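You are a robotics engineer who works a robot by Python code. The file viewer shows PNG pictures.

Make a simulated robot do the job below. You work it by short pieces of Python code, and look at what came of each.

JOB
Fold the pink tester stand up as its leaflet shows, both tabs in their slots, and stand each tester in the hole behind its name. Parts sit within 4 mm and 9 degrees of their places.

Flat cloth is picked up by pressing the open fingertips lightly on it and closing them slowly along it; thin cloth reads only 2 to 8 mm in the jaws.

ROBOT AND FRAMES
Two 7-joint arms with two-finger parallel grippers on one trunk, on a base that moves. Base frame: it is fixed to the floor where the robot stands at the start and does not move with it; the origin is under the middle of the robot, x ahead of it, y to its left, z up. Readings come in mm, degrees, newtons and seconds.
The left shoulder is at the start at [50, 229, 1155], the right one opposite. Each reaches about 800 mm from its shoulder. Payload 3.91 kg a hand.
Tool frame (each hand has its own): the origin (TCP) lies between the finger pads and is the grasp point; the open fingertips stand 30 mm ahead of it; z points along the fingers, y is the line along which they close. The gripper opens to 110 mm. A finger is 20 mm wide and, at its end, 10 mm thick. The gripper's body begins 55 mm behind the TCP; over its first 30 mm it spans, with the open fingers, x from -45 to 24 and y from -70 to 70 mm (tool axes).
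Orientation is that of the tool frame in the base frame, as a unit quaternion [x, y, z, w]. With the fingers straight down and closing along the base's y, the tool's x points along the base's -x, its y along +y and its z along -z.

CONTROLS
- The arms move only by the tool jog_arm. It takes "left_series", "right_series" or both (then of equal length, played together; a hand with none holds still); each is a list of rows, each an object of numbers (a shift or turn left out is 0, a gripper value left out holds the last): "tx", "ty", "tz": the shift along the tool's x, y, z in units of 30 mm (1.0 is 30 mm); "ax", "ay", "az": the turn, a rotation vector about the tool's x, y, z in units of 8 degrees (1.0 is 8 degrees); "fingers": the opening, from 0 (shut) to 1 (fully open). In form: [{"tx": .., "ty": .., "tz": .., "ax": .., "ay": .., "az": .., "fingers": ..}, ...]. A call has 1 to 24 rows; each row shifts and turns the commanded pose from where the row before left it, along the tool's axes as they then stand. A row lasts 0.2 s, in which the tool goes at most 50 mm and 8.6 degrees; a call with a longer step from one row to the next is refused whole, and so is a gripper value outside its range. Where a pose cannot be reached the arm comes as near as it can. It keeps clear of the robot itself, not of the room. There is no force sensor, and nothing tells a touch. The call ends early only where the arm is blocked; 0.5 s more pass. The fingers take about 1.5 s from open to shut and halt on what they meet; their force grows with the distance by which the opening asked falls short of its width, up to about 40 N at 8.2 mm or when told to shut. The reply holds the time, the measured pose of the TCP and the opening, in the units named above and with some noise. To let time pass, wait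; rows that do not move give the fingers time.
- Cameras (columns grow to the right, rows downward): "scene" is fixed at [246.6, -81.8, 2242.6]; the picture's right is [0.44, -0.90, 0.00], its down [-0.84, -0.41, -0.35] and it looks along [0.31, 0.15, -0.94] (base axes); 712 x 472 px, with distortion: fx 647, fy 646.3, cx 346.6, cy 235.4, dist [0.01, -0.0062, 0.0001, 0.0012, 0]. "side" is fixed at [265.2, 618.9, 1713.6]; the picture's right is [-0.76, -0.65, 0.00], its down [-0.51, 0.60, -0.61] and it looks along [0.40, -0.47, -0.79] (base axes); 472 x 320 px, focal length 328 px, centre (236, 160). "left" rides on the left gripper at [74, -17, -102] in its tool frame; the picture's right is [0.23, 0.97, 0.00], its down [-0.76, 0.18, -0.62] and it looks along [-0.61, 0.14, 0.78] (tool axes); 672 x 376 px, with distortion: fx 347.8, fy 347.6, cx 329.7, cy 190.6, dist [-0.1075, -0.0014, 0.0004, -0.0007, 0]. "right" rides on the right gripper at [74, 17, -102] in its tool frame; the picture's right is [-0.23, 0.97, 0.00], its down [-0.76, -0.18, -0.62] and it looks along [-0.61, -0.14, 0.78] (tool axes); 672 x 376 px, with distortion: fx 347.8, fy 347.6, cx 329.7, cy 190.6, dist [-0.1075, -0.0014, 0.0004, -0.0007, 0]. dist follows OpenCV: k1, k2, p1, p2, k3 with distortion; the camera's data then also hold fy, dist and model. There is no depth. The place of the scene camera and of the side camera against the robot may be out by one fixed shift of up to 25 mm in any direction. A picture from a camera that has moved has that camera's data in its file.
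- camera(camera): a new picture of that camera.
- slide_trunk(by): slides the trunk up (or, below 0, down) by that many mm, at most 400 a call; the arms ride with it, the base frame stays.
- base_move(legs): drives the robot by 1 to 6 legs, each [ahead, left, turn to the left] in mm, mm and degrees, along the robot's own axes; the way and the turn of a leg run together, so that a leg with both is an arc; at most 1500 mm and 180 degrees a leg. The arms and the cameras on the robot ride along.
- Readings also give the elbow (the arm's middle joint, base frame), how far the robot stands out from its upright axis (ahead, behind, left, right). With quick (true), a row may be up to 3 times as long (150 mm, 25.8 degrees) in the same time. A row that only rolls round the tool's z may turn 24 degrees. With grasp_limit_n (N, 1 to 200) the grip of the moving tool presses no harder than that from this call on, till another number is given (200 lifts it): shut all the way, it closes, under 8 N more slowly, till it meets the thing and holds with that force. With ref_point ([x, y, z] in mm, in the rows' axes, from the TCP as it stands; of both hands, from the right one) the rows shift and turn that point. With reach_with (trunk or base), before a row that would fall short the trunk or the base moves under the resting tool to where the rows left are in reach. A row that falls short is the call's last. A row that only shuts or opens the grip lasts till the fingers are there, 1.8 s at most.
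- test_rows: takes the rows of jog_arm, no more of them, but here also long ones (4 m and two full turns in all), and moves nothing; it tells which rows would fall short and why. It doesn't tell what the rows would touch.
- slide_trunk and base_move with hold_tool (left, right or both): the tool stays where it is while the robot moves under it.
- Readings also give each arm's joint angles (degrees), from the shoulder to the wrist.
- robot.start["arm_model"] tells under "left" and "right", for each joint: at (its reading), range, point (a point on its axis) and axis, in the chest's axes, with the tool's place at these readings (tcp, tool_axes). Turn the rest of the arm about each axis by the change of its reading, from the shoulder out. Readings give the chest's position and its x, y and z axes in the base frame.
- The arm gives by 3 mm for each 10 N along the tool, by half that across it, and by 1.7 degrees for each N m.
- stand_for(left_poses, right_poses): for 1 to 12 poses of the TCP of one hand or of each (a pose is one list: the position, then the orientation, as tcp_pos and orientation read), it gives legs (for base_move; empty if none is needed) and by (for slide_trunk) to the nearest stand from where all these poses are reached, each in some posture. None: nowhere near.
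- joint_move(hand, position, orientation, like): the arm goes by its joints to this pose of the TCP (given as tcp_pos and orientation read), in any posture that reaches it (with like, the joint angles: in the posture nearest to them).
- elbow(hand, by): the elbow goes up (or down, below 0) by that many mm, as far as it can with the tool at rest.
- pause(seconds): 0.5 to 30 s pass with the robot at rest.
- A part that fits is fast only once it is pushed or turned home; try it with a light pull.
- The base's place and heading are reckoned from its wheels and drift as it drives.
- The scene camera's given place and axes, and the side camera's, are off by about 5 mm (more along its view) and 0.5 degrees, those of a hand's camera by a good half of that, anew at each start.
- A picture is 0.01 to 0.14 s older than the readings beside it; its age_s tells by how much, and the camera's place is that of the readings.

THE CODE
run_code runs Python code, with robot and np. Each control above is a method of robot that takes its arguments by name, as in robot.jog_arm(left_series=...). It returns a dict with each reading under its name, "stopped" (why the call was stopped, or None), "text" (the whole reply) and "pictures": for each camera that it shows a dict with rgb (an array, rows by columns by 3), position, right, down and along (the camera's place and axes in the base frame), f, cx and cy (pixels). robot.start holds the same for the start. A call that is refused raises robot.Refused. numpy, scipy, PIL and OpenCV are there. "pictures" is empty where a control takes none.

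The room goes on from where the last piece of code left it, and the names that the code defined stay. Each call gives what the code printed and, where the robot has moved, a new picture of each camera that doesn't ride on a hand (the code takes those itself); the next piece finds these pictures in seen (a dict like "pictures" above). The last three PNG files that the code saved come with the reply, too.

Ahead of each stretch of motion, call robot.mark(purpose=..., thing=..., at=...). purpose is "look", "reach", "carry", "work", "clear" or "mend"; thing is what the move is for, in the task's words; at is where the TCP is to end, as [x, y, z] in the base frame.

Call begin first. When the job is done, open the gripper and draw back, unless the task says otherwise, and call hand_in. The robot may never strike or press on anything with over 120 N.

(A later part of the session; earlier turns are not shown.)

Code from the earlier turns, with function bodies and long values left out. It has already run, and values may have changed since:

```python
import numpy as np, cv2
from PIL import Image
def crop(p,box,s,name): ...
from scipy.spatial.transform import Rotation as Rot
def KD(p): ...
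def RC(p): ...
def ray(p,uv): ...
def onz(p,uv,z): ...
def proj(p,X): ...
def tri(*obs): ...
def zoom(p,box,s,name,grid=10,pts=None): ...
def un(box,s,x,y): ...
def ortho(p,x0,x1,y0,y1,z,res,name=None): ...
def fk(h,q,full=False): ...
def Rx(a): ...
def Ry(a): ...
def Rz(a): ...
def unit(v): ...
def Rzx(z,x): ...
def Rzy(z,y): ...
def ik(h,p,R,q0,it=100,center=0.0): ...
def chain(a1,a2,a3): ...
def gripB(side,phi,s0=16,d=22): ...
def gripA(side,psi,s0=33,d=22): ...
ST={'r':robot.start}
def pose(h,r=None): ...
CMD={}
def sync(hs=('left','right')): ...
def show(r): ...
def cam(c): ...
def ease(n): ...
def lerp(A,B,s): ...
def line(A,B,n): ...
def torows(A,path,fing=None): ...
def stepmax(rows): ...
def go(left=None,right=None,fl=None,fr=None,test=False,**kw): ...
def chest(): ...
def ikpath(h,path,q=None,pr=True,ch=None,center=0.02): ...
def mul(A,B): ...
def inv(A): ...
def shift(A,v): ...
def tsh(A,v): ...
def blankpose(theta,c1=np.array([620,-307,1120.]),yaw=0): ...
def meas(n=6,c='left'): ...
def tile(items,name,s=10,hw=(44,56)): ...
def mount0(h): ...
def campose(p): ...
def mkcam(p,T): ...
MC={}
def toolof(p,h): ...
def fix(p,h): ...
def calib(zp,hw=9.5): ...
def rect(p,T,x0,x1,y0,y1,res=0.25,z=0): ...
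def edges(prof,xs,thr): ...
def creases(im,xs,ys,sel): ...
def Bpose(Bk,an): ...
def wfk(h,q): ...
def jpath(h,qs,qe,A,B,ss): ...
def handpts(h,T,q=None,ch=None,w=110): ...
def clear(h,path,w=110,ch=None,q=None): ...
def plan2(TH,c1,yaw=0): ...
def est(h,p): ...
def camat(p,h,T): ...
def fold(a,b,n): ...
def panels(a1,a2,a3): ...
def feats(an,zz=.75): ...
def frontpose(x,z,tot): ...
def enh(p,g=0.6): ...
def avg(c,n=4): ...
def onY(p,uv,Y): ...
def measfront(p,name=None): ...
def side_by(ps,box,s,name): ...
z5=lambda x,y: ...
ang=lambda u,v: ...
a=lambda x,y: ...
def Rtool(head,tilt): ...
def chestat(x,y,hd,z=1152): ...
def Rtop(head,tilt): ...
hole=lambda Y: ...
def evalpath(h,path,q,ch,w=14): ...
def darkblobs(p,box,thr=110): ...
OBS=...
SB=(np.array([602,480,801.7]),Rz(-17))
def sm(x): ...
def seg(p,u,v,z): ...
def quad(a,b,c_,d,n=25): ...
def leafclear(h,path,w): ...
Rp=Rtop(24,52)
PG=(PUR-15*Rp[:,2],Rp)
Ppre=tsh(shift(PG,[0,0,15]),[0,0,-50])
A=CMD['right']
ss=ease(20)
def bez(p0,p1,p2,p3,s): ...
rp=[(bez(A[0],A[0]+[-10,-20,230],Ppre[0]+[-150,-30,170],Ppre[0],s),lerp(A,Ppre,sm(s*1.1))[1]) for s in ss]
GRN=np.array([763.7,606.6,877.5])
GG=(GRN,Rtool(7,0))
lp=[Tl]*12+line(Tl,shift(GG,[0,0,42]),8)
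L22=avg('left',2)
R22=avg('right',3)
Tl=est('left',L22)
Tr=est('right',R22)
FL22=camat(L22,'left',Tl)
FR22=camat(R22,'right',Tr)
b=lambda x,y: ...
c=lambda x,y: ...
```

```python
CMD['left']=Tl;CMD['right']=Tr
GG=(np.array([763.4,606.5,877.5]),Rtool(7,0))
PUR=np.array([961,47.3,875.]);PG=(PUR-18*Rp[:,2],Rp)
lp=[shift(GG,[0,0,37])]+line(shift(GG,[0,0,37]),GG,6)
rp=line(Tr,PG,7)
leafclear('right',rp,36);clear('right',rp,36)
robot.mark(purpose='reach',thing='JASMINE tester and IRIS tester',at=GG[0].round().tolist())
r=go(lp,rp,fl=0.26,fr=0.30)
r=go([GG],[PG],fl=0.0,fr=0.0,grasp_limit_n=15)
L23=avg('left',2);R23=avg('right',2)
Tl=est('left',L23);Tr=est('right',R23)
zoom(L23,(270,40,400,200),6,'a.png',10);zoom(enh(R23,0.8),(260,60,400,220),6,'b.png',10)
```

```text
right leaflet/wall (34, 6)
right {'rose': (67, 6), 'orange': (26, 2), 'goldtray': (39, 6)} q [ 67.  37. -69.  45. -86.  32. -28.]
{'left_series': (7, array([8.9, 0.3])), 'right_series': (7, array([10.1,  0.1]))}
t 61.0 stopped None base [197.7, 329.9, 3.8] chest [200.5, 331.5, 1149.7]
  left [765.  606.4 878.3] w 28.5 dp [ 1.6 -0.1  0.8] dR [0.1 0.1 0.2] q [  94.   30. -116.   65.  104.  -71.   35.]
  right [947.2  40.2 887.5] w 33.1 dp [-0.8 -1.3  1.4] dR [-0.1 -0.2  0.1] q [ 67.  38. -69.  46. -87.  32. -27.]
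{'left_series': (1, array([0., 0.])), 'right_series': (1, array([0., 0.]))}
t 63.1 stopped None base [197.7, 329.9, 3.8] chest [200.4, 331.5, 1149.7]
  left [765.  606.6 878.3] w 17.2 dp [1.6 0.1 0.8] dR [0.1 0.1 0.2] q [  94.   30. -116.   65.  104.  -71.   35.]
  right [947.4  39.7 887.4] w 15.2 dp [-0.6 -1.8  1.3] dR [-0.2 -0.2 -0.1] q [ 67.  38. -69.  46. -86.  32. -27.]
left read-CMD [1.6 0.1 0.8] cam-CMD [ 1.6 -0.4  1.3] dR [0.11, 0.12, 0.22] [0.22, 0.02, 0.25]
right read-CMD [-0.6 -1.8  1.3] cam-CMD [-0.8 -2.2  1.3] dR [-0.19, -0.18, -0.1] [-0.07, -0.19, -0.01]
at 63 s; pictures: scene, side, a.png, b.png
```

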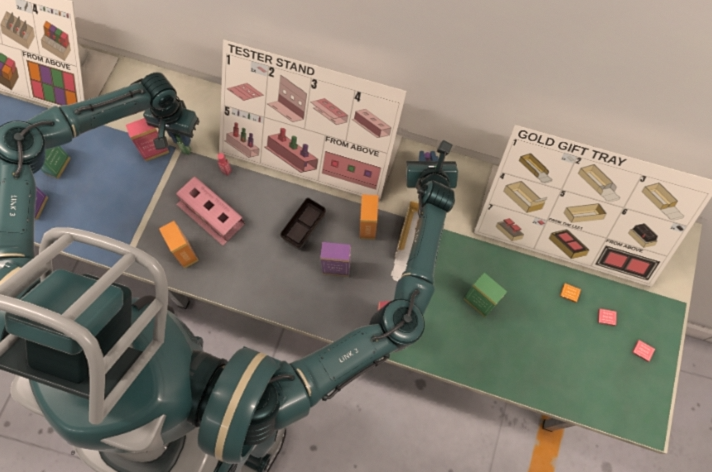

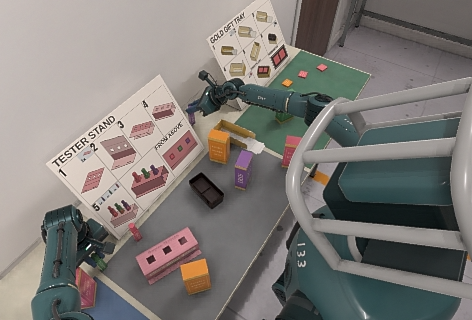

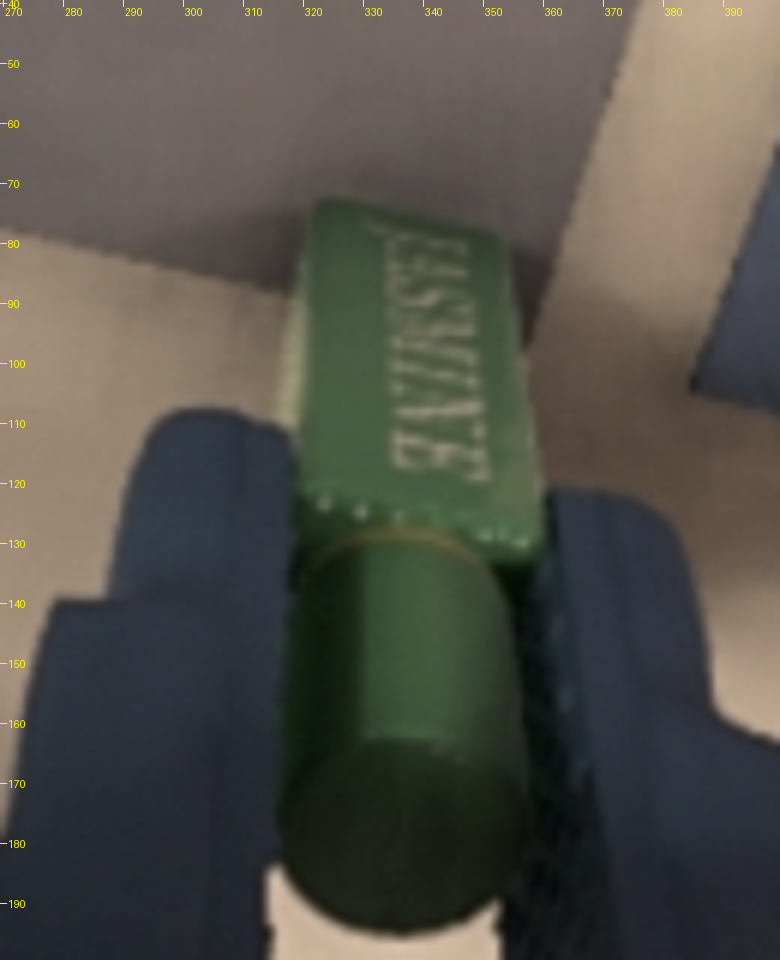

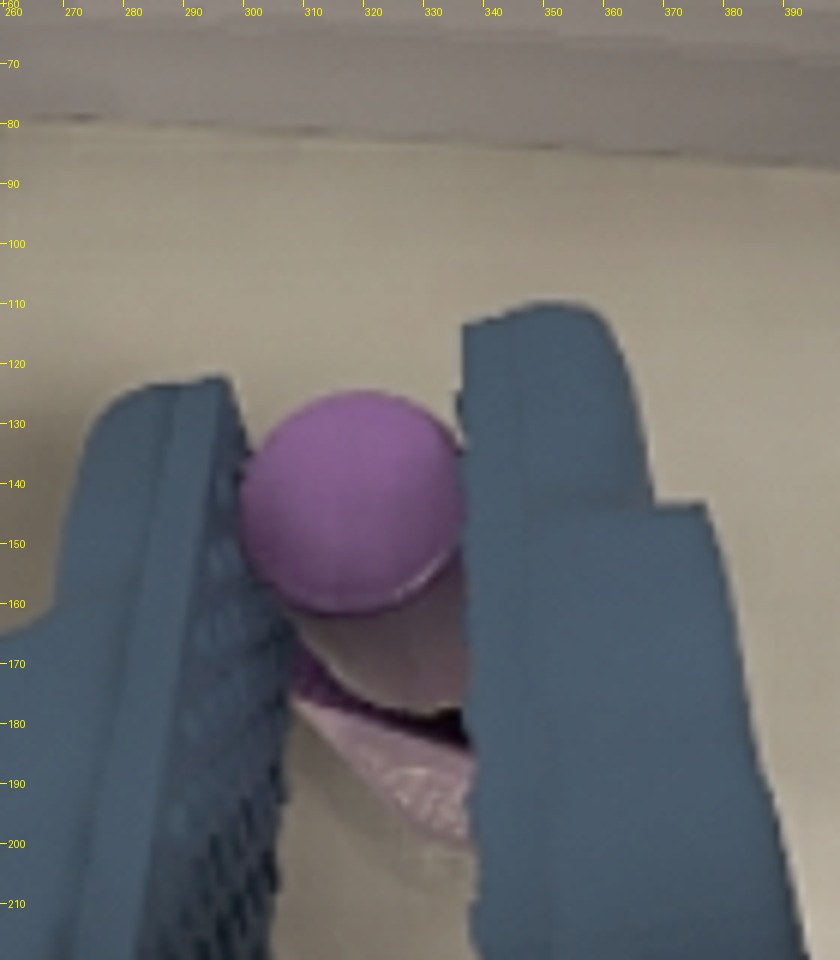

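```python
CMD['left']=Tl;CMD['right']=Tr
FL23=camat(L23,'left',Tl);FR23=camat(R23,'right',Tr)
b=lambda x,y:un((270,40),6,x,y);c=lambda x,y:un((260,60),6,x,y)
print('green cap',onz(FL23,b(402,835),882.3),'bottom',seg(FL23,b(314,196),b(511,236),801.3),'shoulder',seg(FL23,b(298,487),b(548,543),856.3))
print('purple cap',onz(FR23,c(352,502),882.3),'shoulder',seg(FR23,c(296,701),c(470,751),856.3))
m,_,an=seg(FL23,b(314,196),b(511,236),801.3)
TG=(m+Rz(an-90)@[8.8,0,0],Rz(7.2));inG=mul(inv(Tl),TG);print(inG[0])
pc=onz(FR23,c(352,502),882.3);TP=(np.array([pc[0],pc[1],801.3]),Rz(-5));inP=mul(inv(Tr),TP);print(inP[0])
SBm=(SB[0]+SB[1]@[0.3,-0.8,0],SB[1])
def holeT(Y,k=0,dz=0): return (SBm[0]+SBm[1]@[43.9,Y,0.9+dz],SBm[1]@Rz(90*k))
GI=mul(holeT(0,0,42.5+14),inv(inG))
A=CMD['left'];ss=ease(14)
lp=[(bez(A[0],A[0]+[0,-5,120],GI[0]+[20,25,70],GI[0],s),lerp(A,GI,sm(s*1.25-0.2))[1]) for s in ss]
clear('left',lp+[shift(GI,[0,0,-56])],18);leafclear('left',lp,18)
for T in lp:
    p=mul(T,inG)[0];print(p,'red dist',np.hypot(p[0]-755.6,p[1]-489).round())
r=go(lp,test=True)
```

```text
green cap [764.7 606.6 882.3] bottom (array([755.8, 605.7, 801.3]), 18.1, 98.6) shoulder (array([756.7, 605.6, 856.3]), 17.7, 96.4)
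purple cap [961.5  45.8 882.3] shoulder (array([952.9,  46.5, 856.3]), 14.1, -92.5)
[ 0.3  0.5 77.2]
[-58.4  -0.2  65.1]
left {'amber': (42, 14), 'pinkbox': (15, 0)} q [  99.   27. -117.   99.   95.  -67.   48.]
left leaflet/wall (38, 0)
[764.4 606.5 809.4] red dist 118.0
[762.9 604.2 826.3] red dist 115.0
[757.9 597.7 849.2] red dist 109.0
[749.5 587.6 869.1] red dist 99.0
[738.5 574.8 884.3] red dist 87.0
[725.7 560.1 895.1] red dist 77.0
[711.7 544.2 901.4] red dist 70.0
[697.4 527.8 903.6] red dist 70.0
[683.2 511.7 901.6] red dist 76.0
[670.  496.7 895.7] red dist 86.0
[658.5 483.4 885.9] red dist 97.0
[649.8 473.3 873.5] red dist 107.0
[645.5 468.2 863.8] red dist 112.0
[644.  466.3 859.1] red dist 114.0
{'left_series': (14, array([24.3,  3.9]))}
every row is in reach
at 63 s; pictures: scene, side
```

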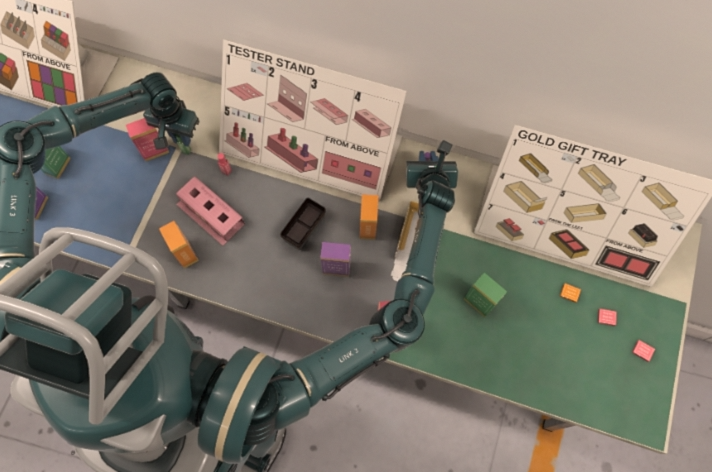

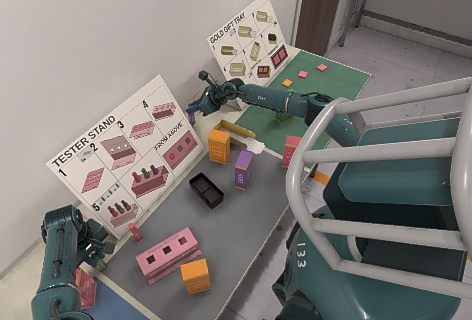

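```python
Wt=holeT(-165,1,105);Ar=CMD['right'];T0=mul(Ar,inP)
print(Rot.from_matrix(Wt[1]@T0[1].T).as_euler('xyz',degrees=True))
s2=ease(22)
tp=[(bez(T0[0],T0[0]+[-15,-8,230],np.array([690,60,1030.]),Wt[0],s),lerp(T0,Wt,sm(s*1.3-0.25))[1]) for s in s2]
rp=[mul(T,inv(inP)) for T in tp]
PI=mul(holeT(-47.6,1,0),inv(inP))
clear('right',rp,16);leafclear('right',rp,16);ikpath('right',rp+[shift(PI,[0,0,60]),PI],pr=3,center=0)
for T in tp:
    p=T[0];print(p,min(round(float(np.hypot(max(0,np.hypot(p[0]-x,p[1]-y)-rr),max(0,p[2]-top)))) for x,y,rr,top in OBS.values()),end=' | ')
lp2=lp+[lp[-1]]*8
print('hands',min(np.linalg.norm(p-q)-a_-b_ for T,U in zip(lp2,rp) for p,a_ in handpts('left',T,w=18) for q,b_ in handpts('right',U,w=16)))
r=go(lp2+[lp[-1]]*2,rp+[shift(PI,[0,0,60]),PI],test=True)
```

```text
[ 0.  0. 78.]
right {'rose': (73, 0), 'orange': (30, 0), 'goldtray': (49, 0)} q [ 68.  51. -70. 113. -66.  58. -48.]
right leaflet/wall (40, 0)
0 [ 67.  38. -69.  47. -87.  33. -26.] 0.0 0.0 elbow [ 514.  -55. 1058.]
3 [ 74.  47. -73.  62. -94.  38. -11.] 0.0 0.0 elbow [ 498.  -92. 1094.]
6 [ 78.  56. -72.  77. -94.  45.  -6.] 0.0 0.0 elbow [ 468. -127. 1118.]
9 [ 78.  63. -67.  86. -78.  53. -24.] 0.0 0.0 elbow [ 438. -151. 1125.]
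12 [ 76.  65. -63.  91. -62.  64. -44.] 0.0 0.0 elbow [ 425. -159. 1122.]
15 [ 73.  64. -62.  98. -54.  71. -56.] 0.0 0.0 elbow [ 431. -154. 1112.]
18 [ 69.  57. -66. 108. -57.  67. -56.] 0.0 0.0 elbow [ 454. -134. 1093.]
21 [ 68.  51. -70. 113. -66.  58. -48.] 0.0 0.0 elbow [ 476. -110. 1077.]
23 [ 62.  28. -79.  92. -77.  49. -51.] 0.0 0.0 elbow [ 524.   -7. 1021.]
[960.7  45.4 810.6] 78 | [958.1  44.9 830.5] 76 | [951.5  44.5 858.9] 71 | [941.4  44.7 886. ] 72 | [928.5  45.9 909.8] 81 | [912.9  48.2 930.3] 92 | [895.2  51.7 947.6] 99 | [875.5  56.5 961.8] 86 | [854.3  62.9 972.9] 75 | [831.8  71.  981.2] 67 | [808.3  80.9 986.6] 65 | [784.3  92.9 989.3] 67 | [759.9 107.  989.2] 67 | [735.6 123.4 986.7] 65 | [711.6 142.3 981.6] 64 | [688.3 163.8 974.1] 53 | [665.9 188.1 964.3] 45 | [644.9 215.3 952.3] 49 | [625.5 245.6 938.2] 73 | [609.2 276.9 923.1] 93 | [599.7 298.5 912.5] 91 | [595.8 308.5 907.6] 91 | hands 77.5013102884434
{'left_series': (24, array([24.3,  3.9])), 'right_series': (24, array([125.7,   7.7]))}
every row is in reach
at 63 s; pictures: scene, side
```

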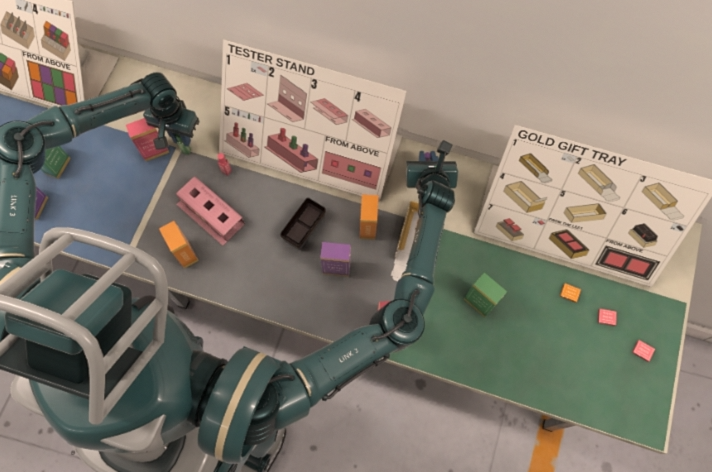

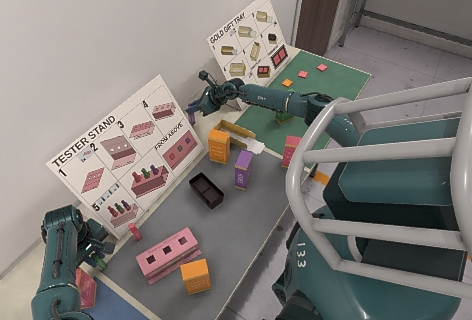

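```python
A=CMD['left'];ss=ease(18)
lp=[(bez(A[0],A[0]+[0,-5,120],GI[0]+[20,25,70],GI[0],s),lerp(A,GI,sm(s*1.25-0.2))[1]) for s in ss]
lp2=lp+[lp[-1]]*4
robot.mark(purpose='carry',thing='JASMINE tester and IRIS tester',at=shift(GI,[0,0,-56])[0].round().tolist())
r=go(lp2,rp)
L24=avg('left',3);R24=avg('right',2)
Tl=est('left',L24);Tr=est('right',R24)
zoom(L24,(170,0,500,200),4,'a.png',20);zoom(R24,(0,0,672,376),2,'b.png',50)
```

```text
{'left_series': (22, array([18.8,  2.9])), 'right_series': (22, array([38.4,  7.7]))}
t 68.5 stopped None base [197.7, 329.9, 3.8] chest [200.5, 331.7, 1151.5]
  left [643.8 464.9 942.3] w 15.4 dp [-0.4 -0.6  6. ] dR [ 0.1 -0.2 -0.1] q [ 105.   29. -113.  101.  101.  -73.   47.]
  right [597.9 295.3 994.5] w 15.2 dp [-1.   1.9  0.8] dR [-0.2  0.4  0.3] q [ 68.  50. -70. 113. -66.  58. -47.]
left read-CMD [-0.4 -0.6  6. ] cam-CMD [-1.  -1.8  7.4] dR [0.15, -0.16, -0.06] [0.17, -0.14, -0.11]
right read-CMD [-1.   1.9  0.8] cam-CMD [ 1.1 -0.7  2.9] dR [-0.21, 0.36, 0.26] [-0.25, 0.31, 0.18]
at 69 s; pictures: scene, side, a.png, b.png
```

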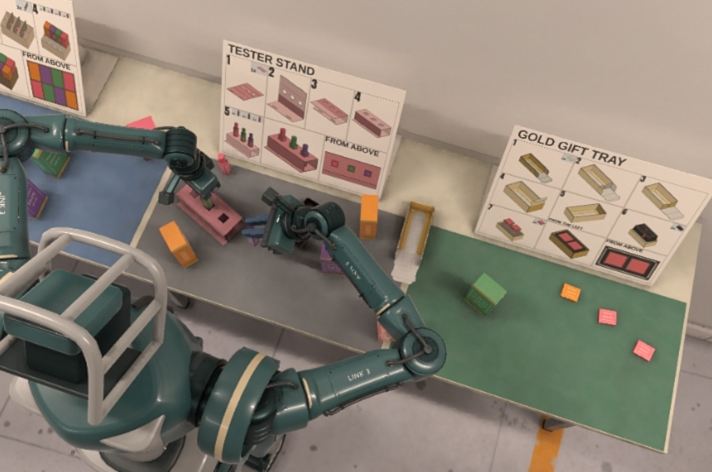

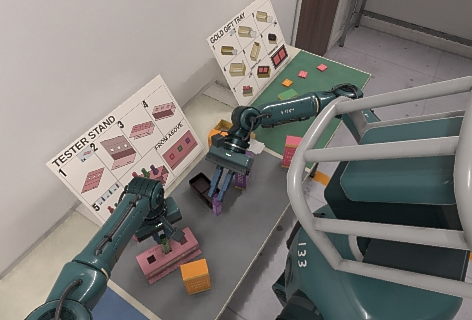

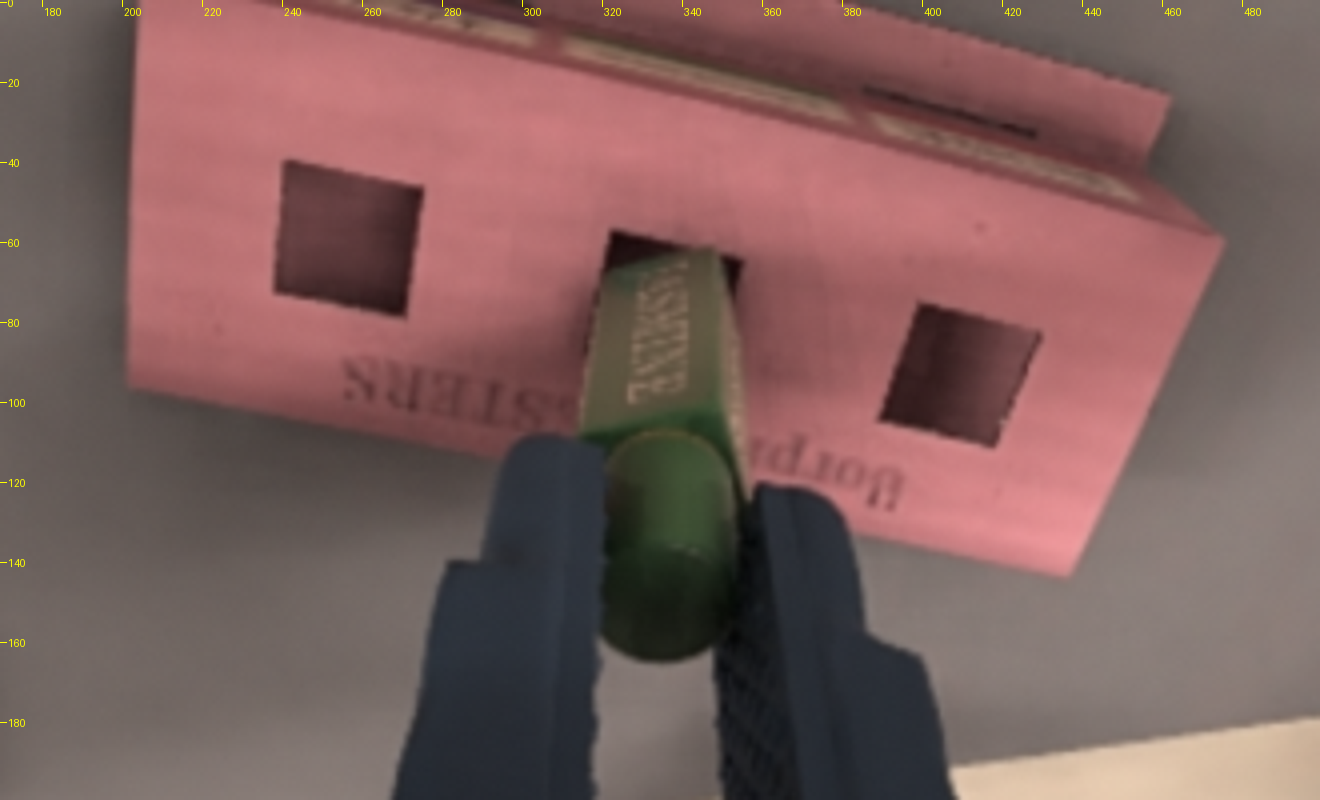

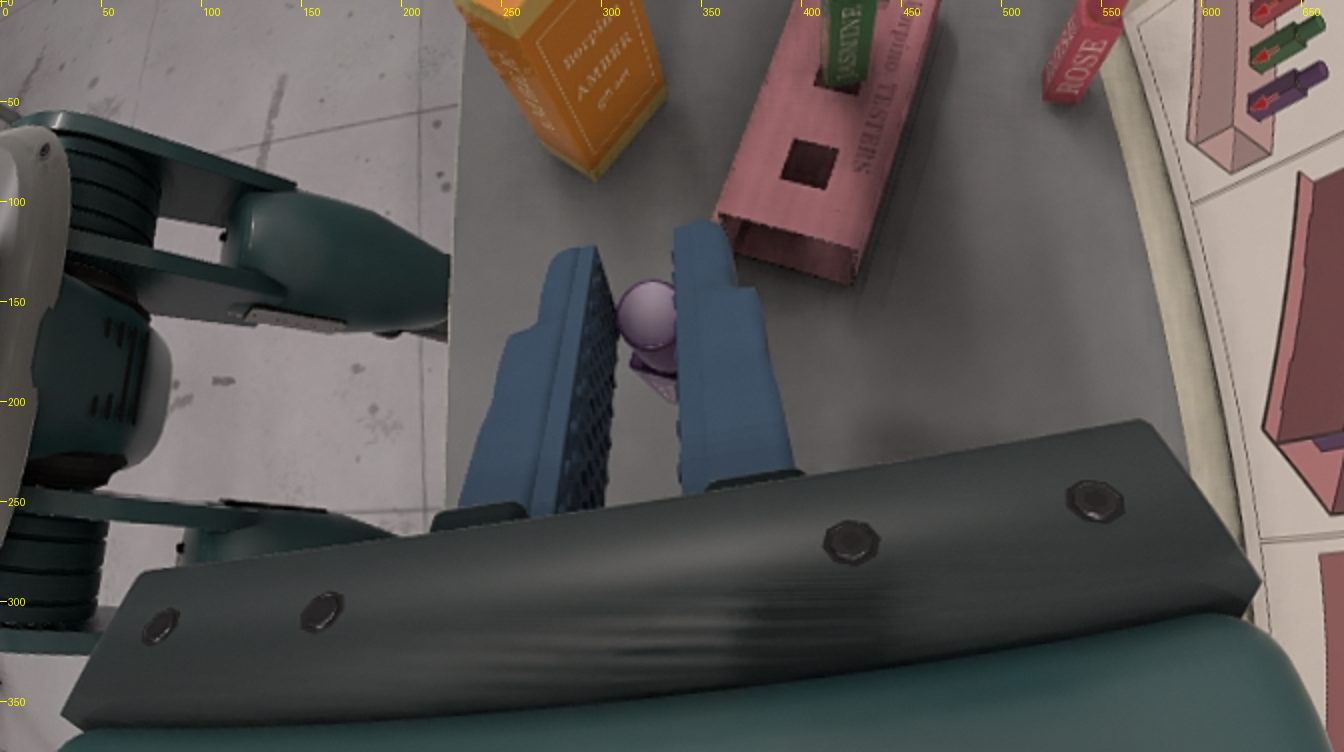

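```python
FL24=camat(L24,'left',Tl);FR24=camat(R24,'right',Tr)
zoom(enh(L24,0.7),(295,45,375,175),8,'a.png',10)
zoom(enh(R24,0.7),(380,0,460,100),10,'b.png',10)
zoom(enh(R24,0.7),(290,120,360,215),10,'c.png',10)
print(ST['r']['text'])
```

```text
time_s: 68.5
left_tcp_pos: [643.8, 464.9, 942.3]
left_orientation: [0.148, 0.989, 0.003, 0.001]
left_gripper_width: 15.4
left_joint angles: [105.3, 28.8, -113.1, 100.8, 100.6, -72.8, 47.0]
left_elbow: [500.4, 712.7, 1219.0]
right_tcp_pos: [597.9, 295.3, 994.5]
right_orientation: [0.565, 0.699, 0.274, -0.342]
right_gripper_width: 15.2
right_joint angles: [67.5, 50.5, -70.1, 113.1, -66.2, 58.4, -47.3]
right_elbow: [476.5, -111.7, 1076.7]
left joints allow a turn about the tool's z of: [220.0, -140.0]
right joints allow a turn about the tool's z of: [270.0, -130.0]
trunk travel left (down, up): [-372.0, 131.0]
robot x, y, heading: [197.7, 329.9, 3.8]
stands out: [498.0, 295.0, 430.0, 524.0]
chest position: [200.5, 331.7, 1151.5]
chest axes: [[0.998, 0.0629, 0.001], [-0.0629, 0.998, 0.0], [-0.001, 0.0, 1.0]]
at 69 s; pictures: a.png, b.png, c.png
```

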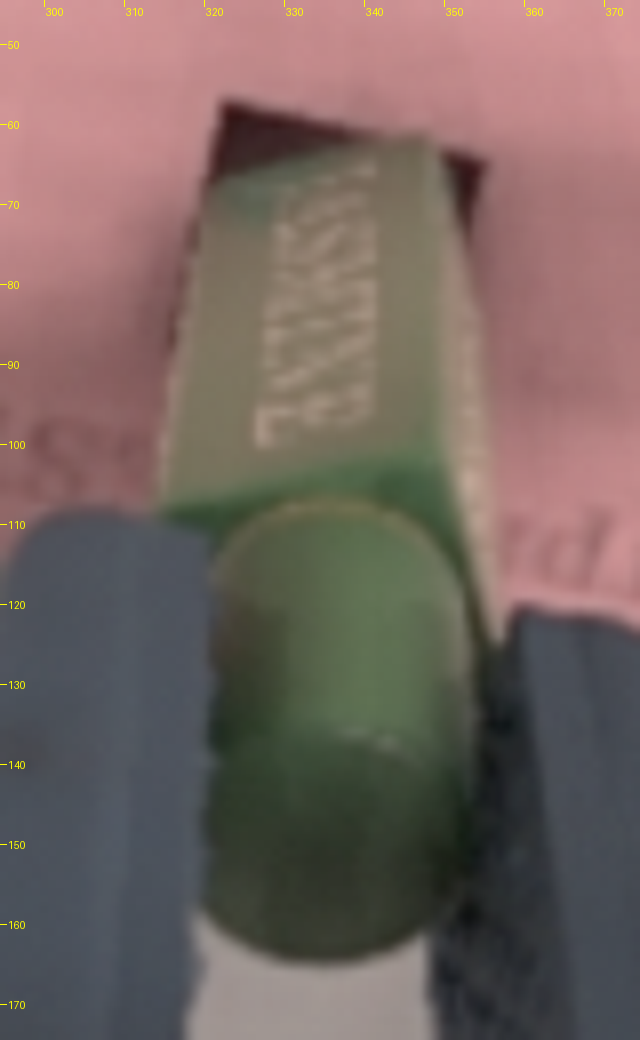

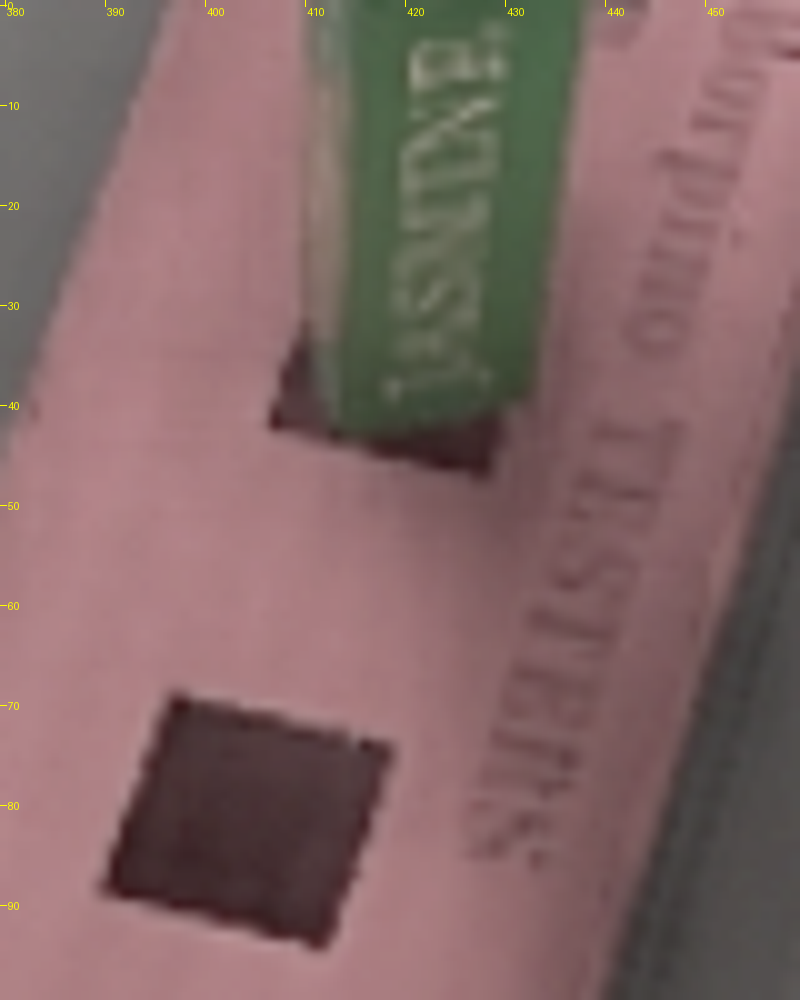

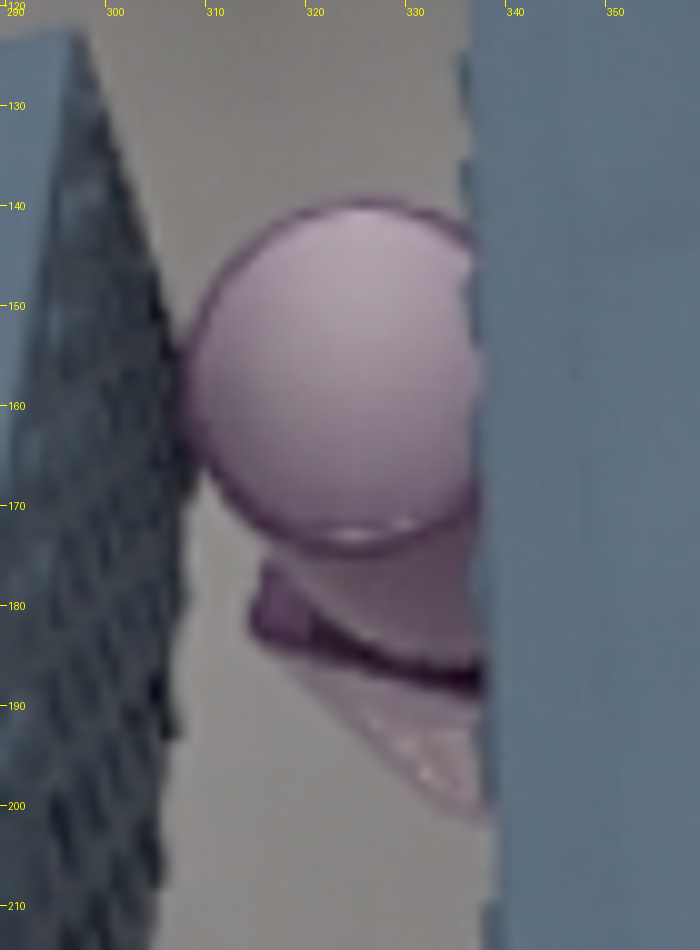

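```python
a=lambda x,y:un((295,45),8,x,y);b=lambda x,y:un((380,0),10,x,y);c=lambda x,y:un((290,120),10,x,y);z4=lambda x,y:un((170,0),4,x,y)
print('foot corner',tri((FL24,a(203,186)),(FR24,b(337,438))))
print('hole corner',tri((FL24,a(221,98)),(FR24,b(268,430))))
print('iris corners',tri((FL24,z4(284,158)),(FR24,b(98,893))),tri((FL24,z4(425,186)),(FR24,b(170,690))),tri((FL24,z4(408,319)),(FR24,b(398,744))))
Zt=845.2
print('L foot edge',seg(FL24,a(203,186),a(432,130),Zt),'shoulder',seg(FL24,a(157,512),a(447,452),Zt+55),'cap',onz(FL24,a(340,848),Zt+81),seg(FL24,a(203,848),a(477,848),Zt+81))
print('R foot edge',seg(FR24,b(337,438),b(532,400),Zt))
hl={'iris':[z4(284,158),z4(425,186),z4(408,319),z4(272,292)],'rose':[z4(919,301),z4(1044,332),z4(997,449),z4(877,420)]}
for k,v in hl.items(): print(k,np.mean([onz(FL24,u,Zt) for u in v],0),seg(FL24,v[0],v[1],Zt))
print('mid near edge',seg(FL24,a(221,98),a(490,161),Zt))
print('model',[holeT(Y)[0] for Y in(-47.6,0,47.6)])
print('iris from right',np.mean([onz(FR24,b(*u),Zt) for u in[(98,893),(170,690),(398,744),(330,953)]],0))
# purple in hand: cap centre lies in the tool's y=0 plane
RCt=mkcam(R24,MC['right'])
for nm,uv in(('now',c(360,377)),('before',un((260,60),6,352,502))):
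    o,v=ray(RCt,uv);X=o+v*(-o[1]/v[1]);print(nm,X,mul(inv(inP),(X,np.eye(3)))[0])
o,v=ray(RCt,c(360,377));ax=inP[1][:,2];print('by axis',tri((RCt,c(360,377)),(mkcam(R24,(inP[0],Rzx(ax,[1,0,0]))),(329.7,190.6))))
print('cap px height now',(558-196)/10,'before',(615-390)/6)
```

```text
foot corner (array([637.5, 457. , 843.6]), [0.4, 0.4])
hole corner (array([631.4, 458.8, 842.4]), [0.3, 0.3])
iris corners (array([617.4, 412.9, 842.3]), [0.2, 0.2]) (array([623.2, 432.6, 842.3]), [0.2, 0.2]) (array([642.7, 426.9, 842.6]), [0.4, 0.4])
L foot edge (array([635.7, 465.7, 845.2]), 17.3, 100.2) shoulder (array([635.9, 464. , 900.2]), 17.0, 98.7) cap [644.3 465.2 926.2] (array([644.3, 465.2, 926.2]), 14.1, 86.0)
R foot edge (array([645.4, 457.4, 845.2]), 17.1, 11.8)
iris [629.4 420.6 845.2] (array([619.7, 423.4, 845.2]), 20.2, 73.6)
rose [657.1 511.1 845.2] (array([647.4, 514. , 845.2]), 20.3, 73.2)
mid near edge (array([633.8, 468.7, 845.2]), 20.2, 72.8)
model [array([630.1, 420.8, 802.6]), array([644. , 466.3, 802.6]), array([658. , 511.8, 802.6])]
iris from right [629.8 418.2 845.2]
now [-6.5  0.  23.4] [-0.8 -0.5 66.6]
before [ 5.4  0.  15.5] [ 0.1  0.1 80.8]
by axis (array([-7.8, -0.2, 25.6]), [0.2, 0.2])
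cap px height now 36.2 before 37.5
at 69 s; pictures: none, as the robot has not moved
```

```python
R25=avg('right',2)
print('changed',np.abs(R25['rgb'][130:210,300:345].astype(float)-R24['rgb'][130:210,300:345]).mean())
def model_pts(T):
    h=8.75;pts=[]
    for a_ in np.radians(np.arange(0,360,20)): pts.append([7.8*np.cos(a_),7.8*np.sin(a_),80.6])
    for z in(0,55):
        for s in np.linspace(-1,1,5): pts+=[[h*s,h,z],[h*s,-h,z],[h,h*s,z],[-h,h*s,z]]
    return np.array(pts)@T[1].T+T[0]
from PIL import ImageDraw
def overlay(p,camT,pts,box,s):
    im=Image.fromarray(enh(p,0.7)['rgb']).crop(box).resize(((box[2]-box[0])*s,(box[3]-box[1])*s),Image.BICUBIC);dr=ImageDraw.Draw(im)
    for u,v in proj(camT,pts):
        x=(u-box[0]+.5)*s;y=(v-box[1]+.5)*s;dr.ellipse([x-1.5,y-1.5,x+1.5,y+1.5],fill=(0,255,0))
    return np.array(im)
box=(290,115,360,215)
ims=[overlay(R23,RCt,model_pts(inP),box,6)]+[overlay(R24,RCt,model_pts(tsh(inP,[0,0,-d])),box,6) for d in(10,15)]
Image.fromarray(np.hstack(ims)).save('a.png')
zoom(seen['side'],(195,155,250,225),14,'b.png',10);zoom(seen['scene'],(230,195,300,260),14,'c.png',10)
```

```text
changed 4.857222222222222
at 69 s; pictures: a.png, b.png, c.png
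```

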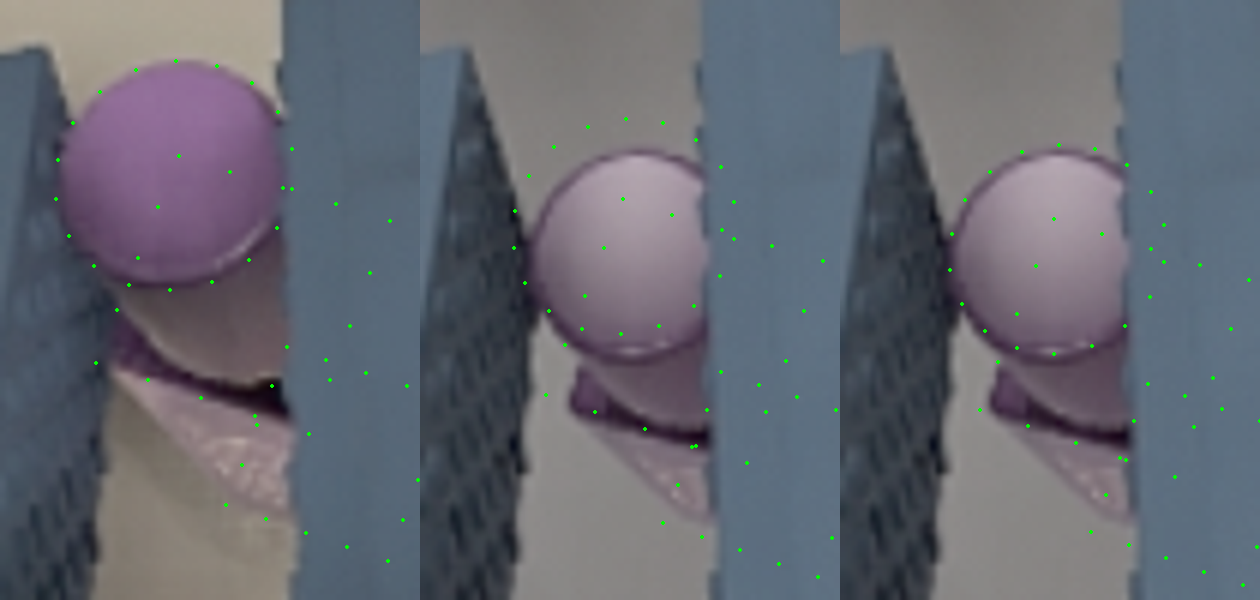

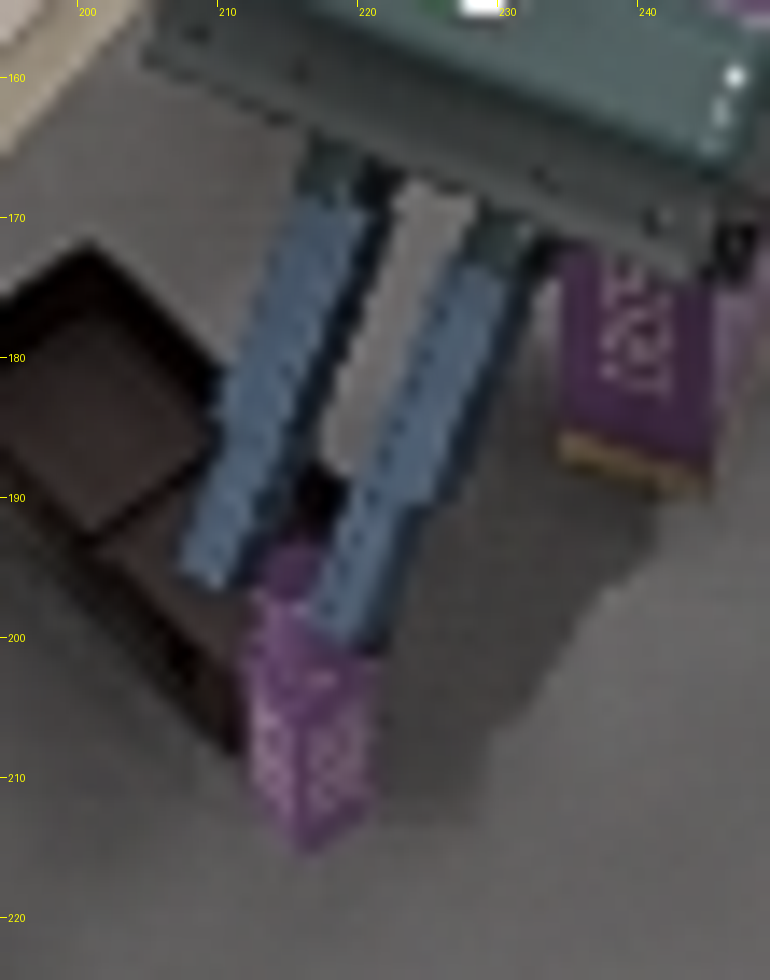

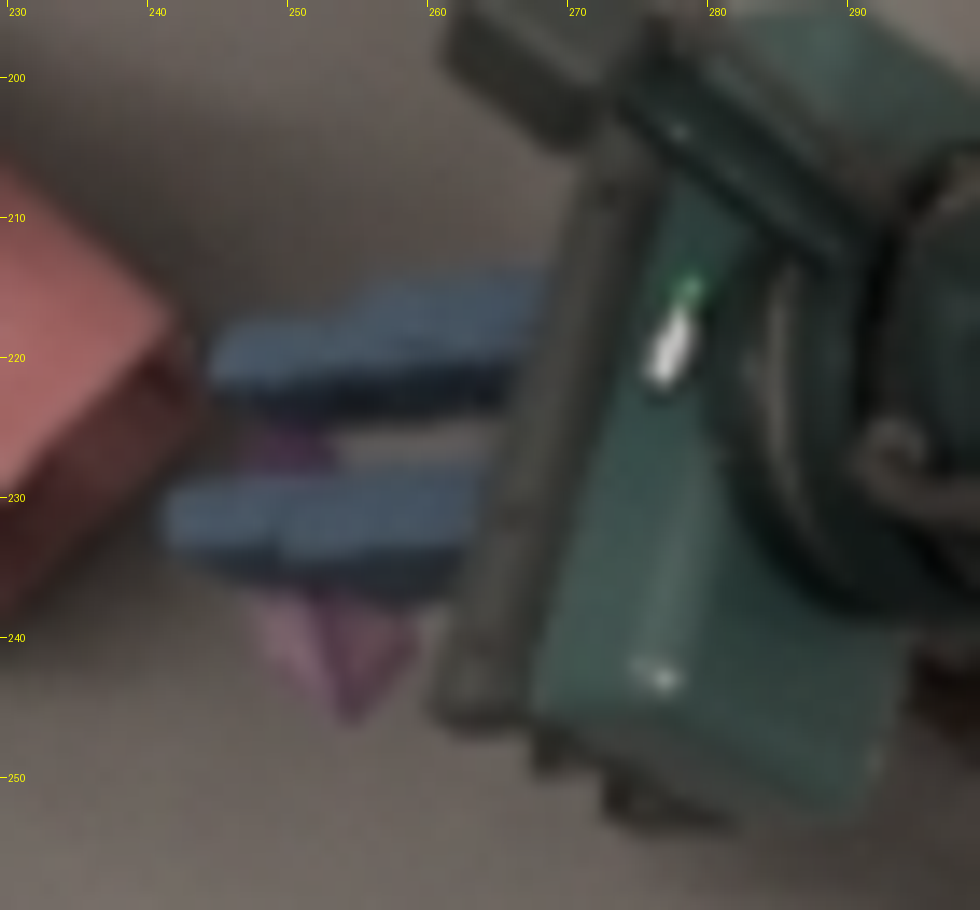

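```python
rr_=robot.camera(camera='right');print(rr_['text'],rr_['taken'],rr_['pictures']['right']['age_s'],R24['age_s'],R25['age_s'],R24['position'],R25['position'],rr_['pictures']['right']['position'])
side_by([R24,R25,rr_['pictures']['right']],(295,125,350,210),8,'a.png')
L25=avg('left',2);side_by([L24,L25],(295,45,375,175),7,'b.png');print(L24['position'],L25['position'])
```

```text
taken  0.029 0.029 0.029 [ 624.3  262.4 1117.7] [ 624.3  262.4 1117.7] [ 624.3  262.4 1117.7]
[ 567.2  468.6 1045.6] [ 567.2  468.6 1045.6]
at 69 s; pictures: a.png, b.png
```

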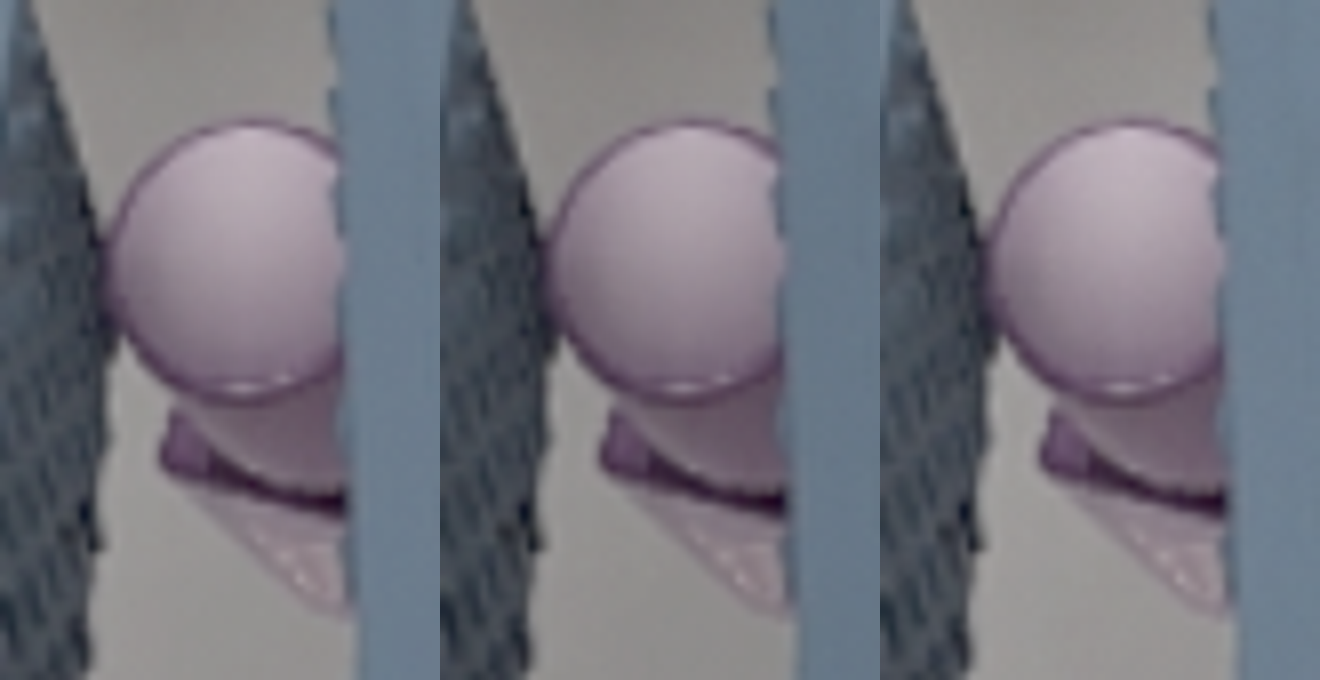

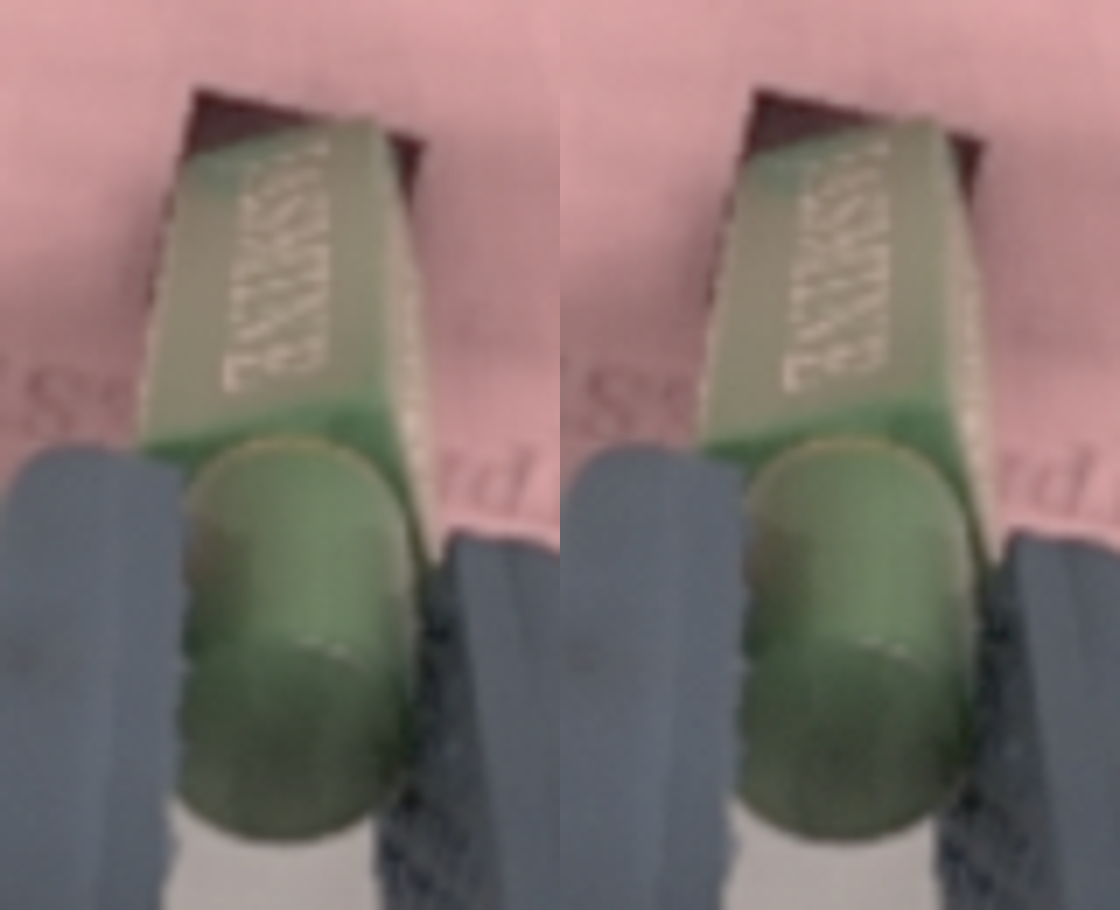

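```python
cc,C=chest();print('FK left',C@fk('left',ST['r']['left_joint angles'])[0]+cc,'FK right',C@fk('right',ST['r']['right_joint angles'])[0]+cc)
A=CMD['left']
U=shift(A,[0,0,13]);E=(U[0],Rz(-26.5)@U[1])
lp=[shift(A,[0,0,3]),shift(A,[0,0,6.5]),shift(A,[0,0,10])]+line(shift(A,[0,0,10]),E,5)
robot.mark(purpose='mend',thing='JASMINE tester',at=E[0].round().tolist())
r=go(lp,fl=0.0,grasp_limit_n=200)
L26=avg('left',3);R26=avg('right',2)
Tl=est('left',L26);Tr=est('right',R26)
zoom(L26,(170,0,500,200),4,'a.png',20);zoom(R26,(280,0,480,220),5,'b.png',20)
```

```text
FK left [643.5 464.9 942. ] FK right [598.  294.7 994.9]
{'left_series': (8, array([3.5, 7.4]))}
t 70.8 stopped None base [197.7, 329.9, 3.8] chest [200.2, 331.4, 1153.6]
  left [643.1 466.3 947.8] w 14.7 dp [-1.1  0.8 -1.5] dR [-0.2  0.3  0. ] q [ 106.   29. -112.  101.  101.  -73.   20.]
  right [599.7 293.4 994.8] w 15.2 dp [0.8 0.  1.1] dR [-0.2  0.2  0.1] q [ 68.  51. -71. 113. -66.  58. -48.]
left read-CMD [-1.1  0.8 -1.5] cam-CMD [-1.  -1.3  0.1] dR [-0.18, 0.34, 0.03] [-0.1, 0.23, 0.21]
right read-CMD [0.8 0.  1.1] cam-CMD [-0.1  1.2  0.6] dR [-0.23, 0.24, 0.1] [-0.22, 0.3, 0.2]
at 71 s; pictures: scene, side, a.png, b.png
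```

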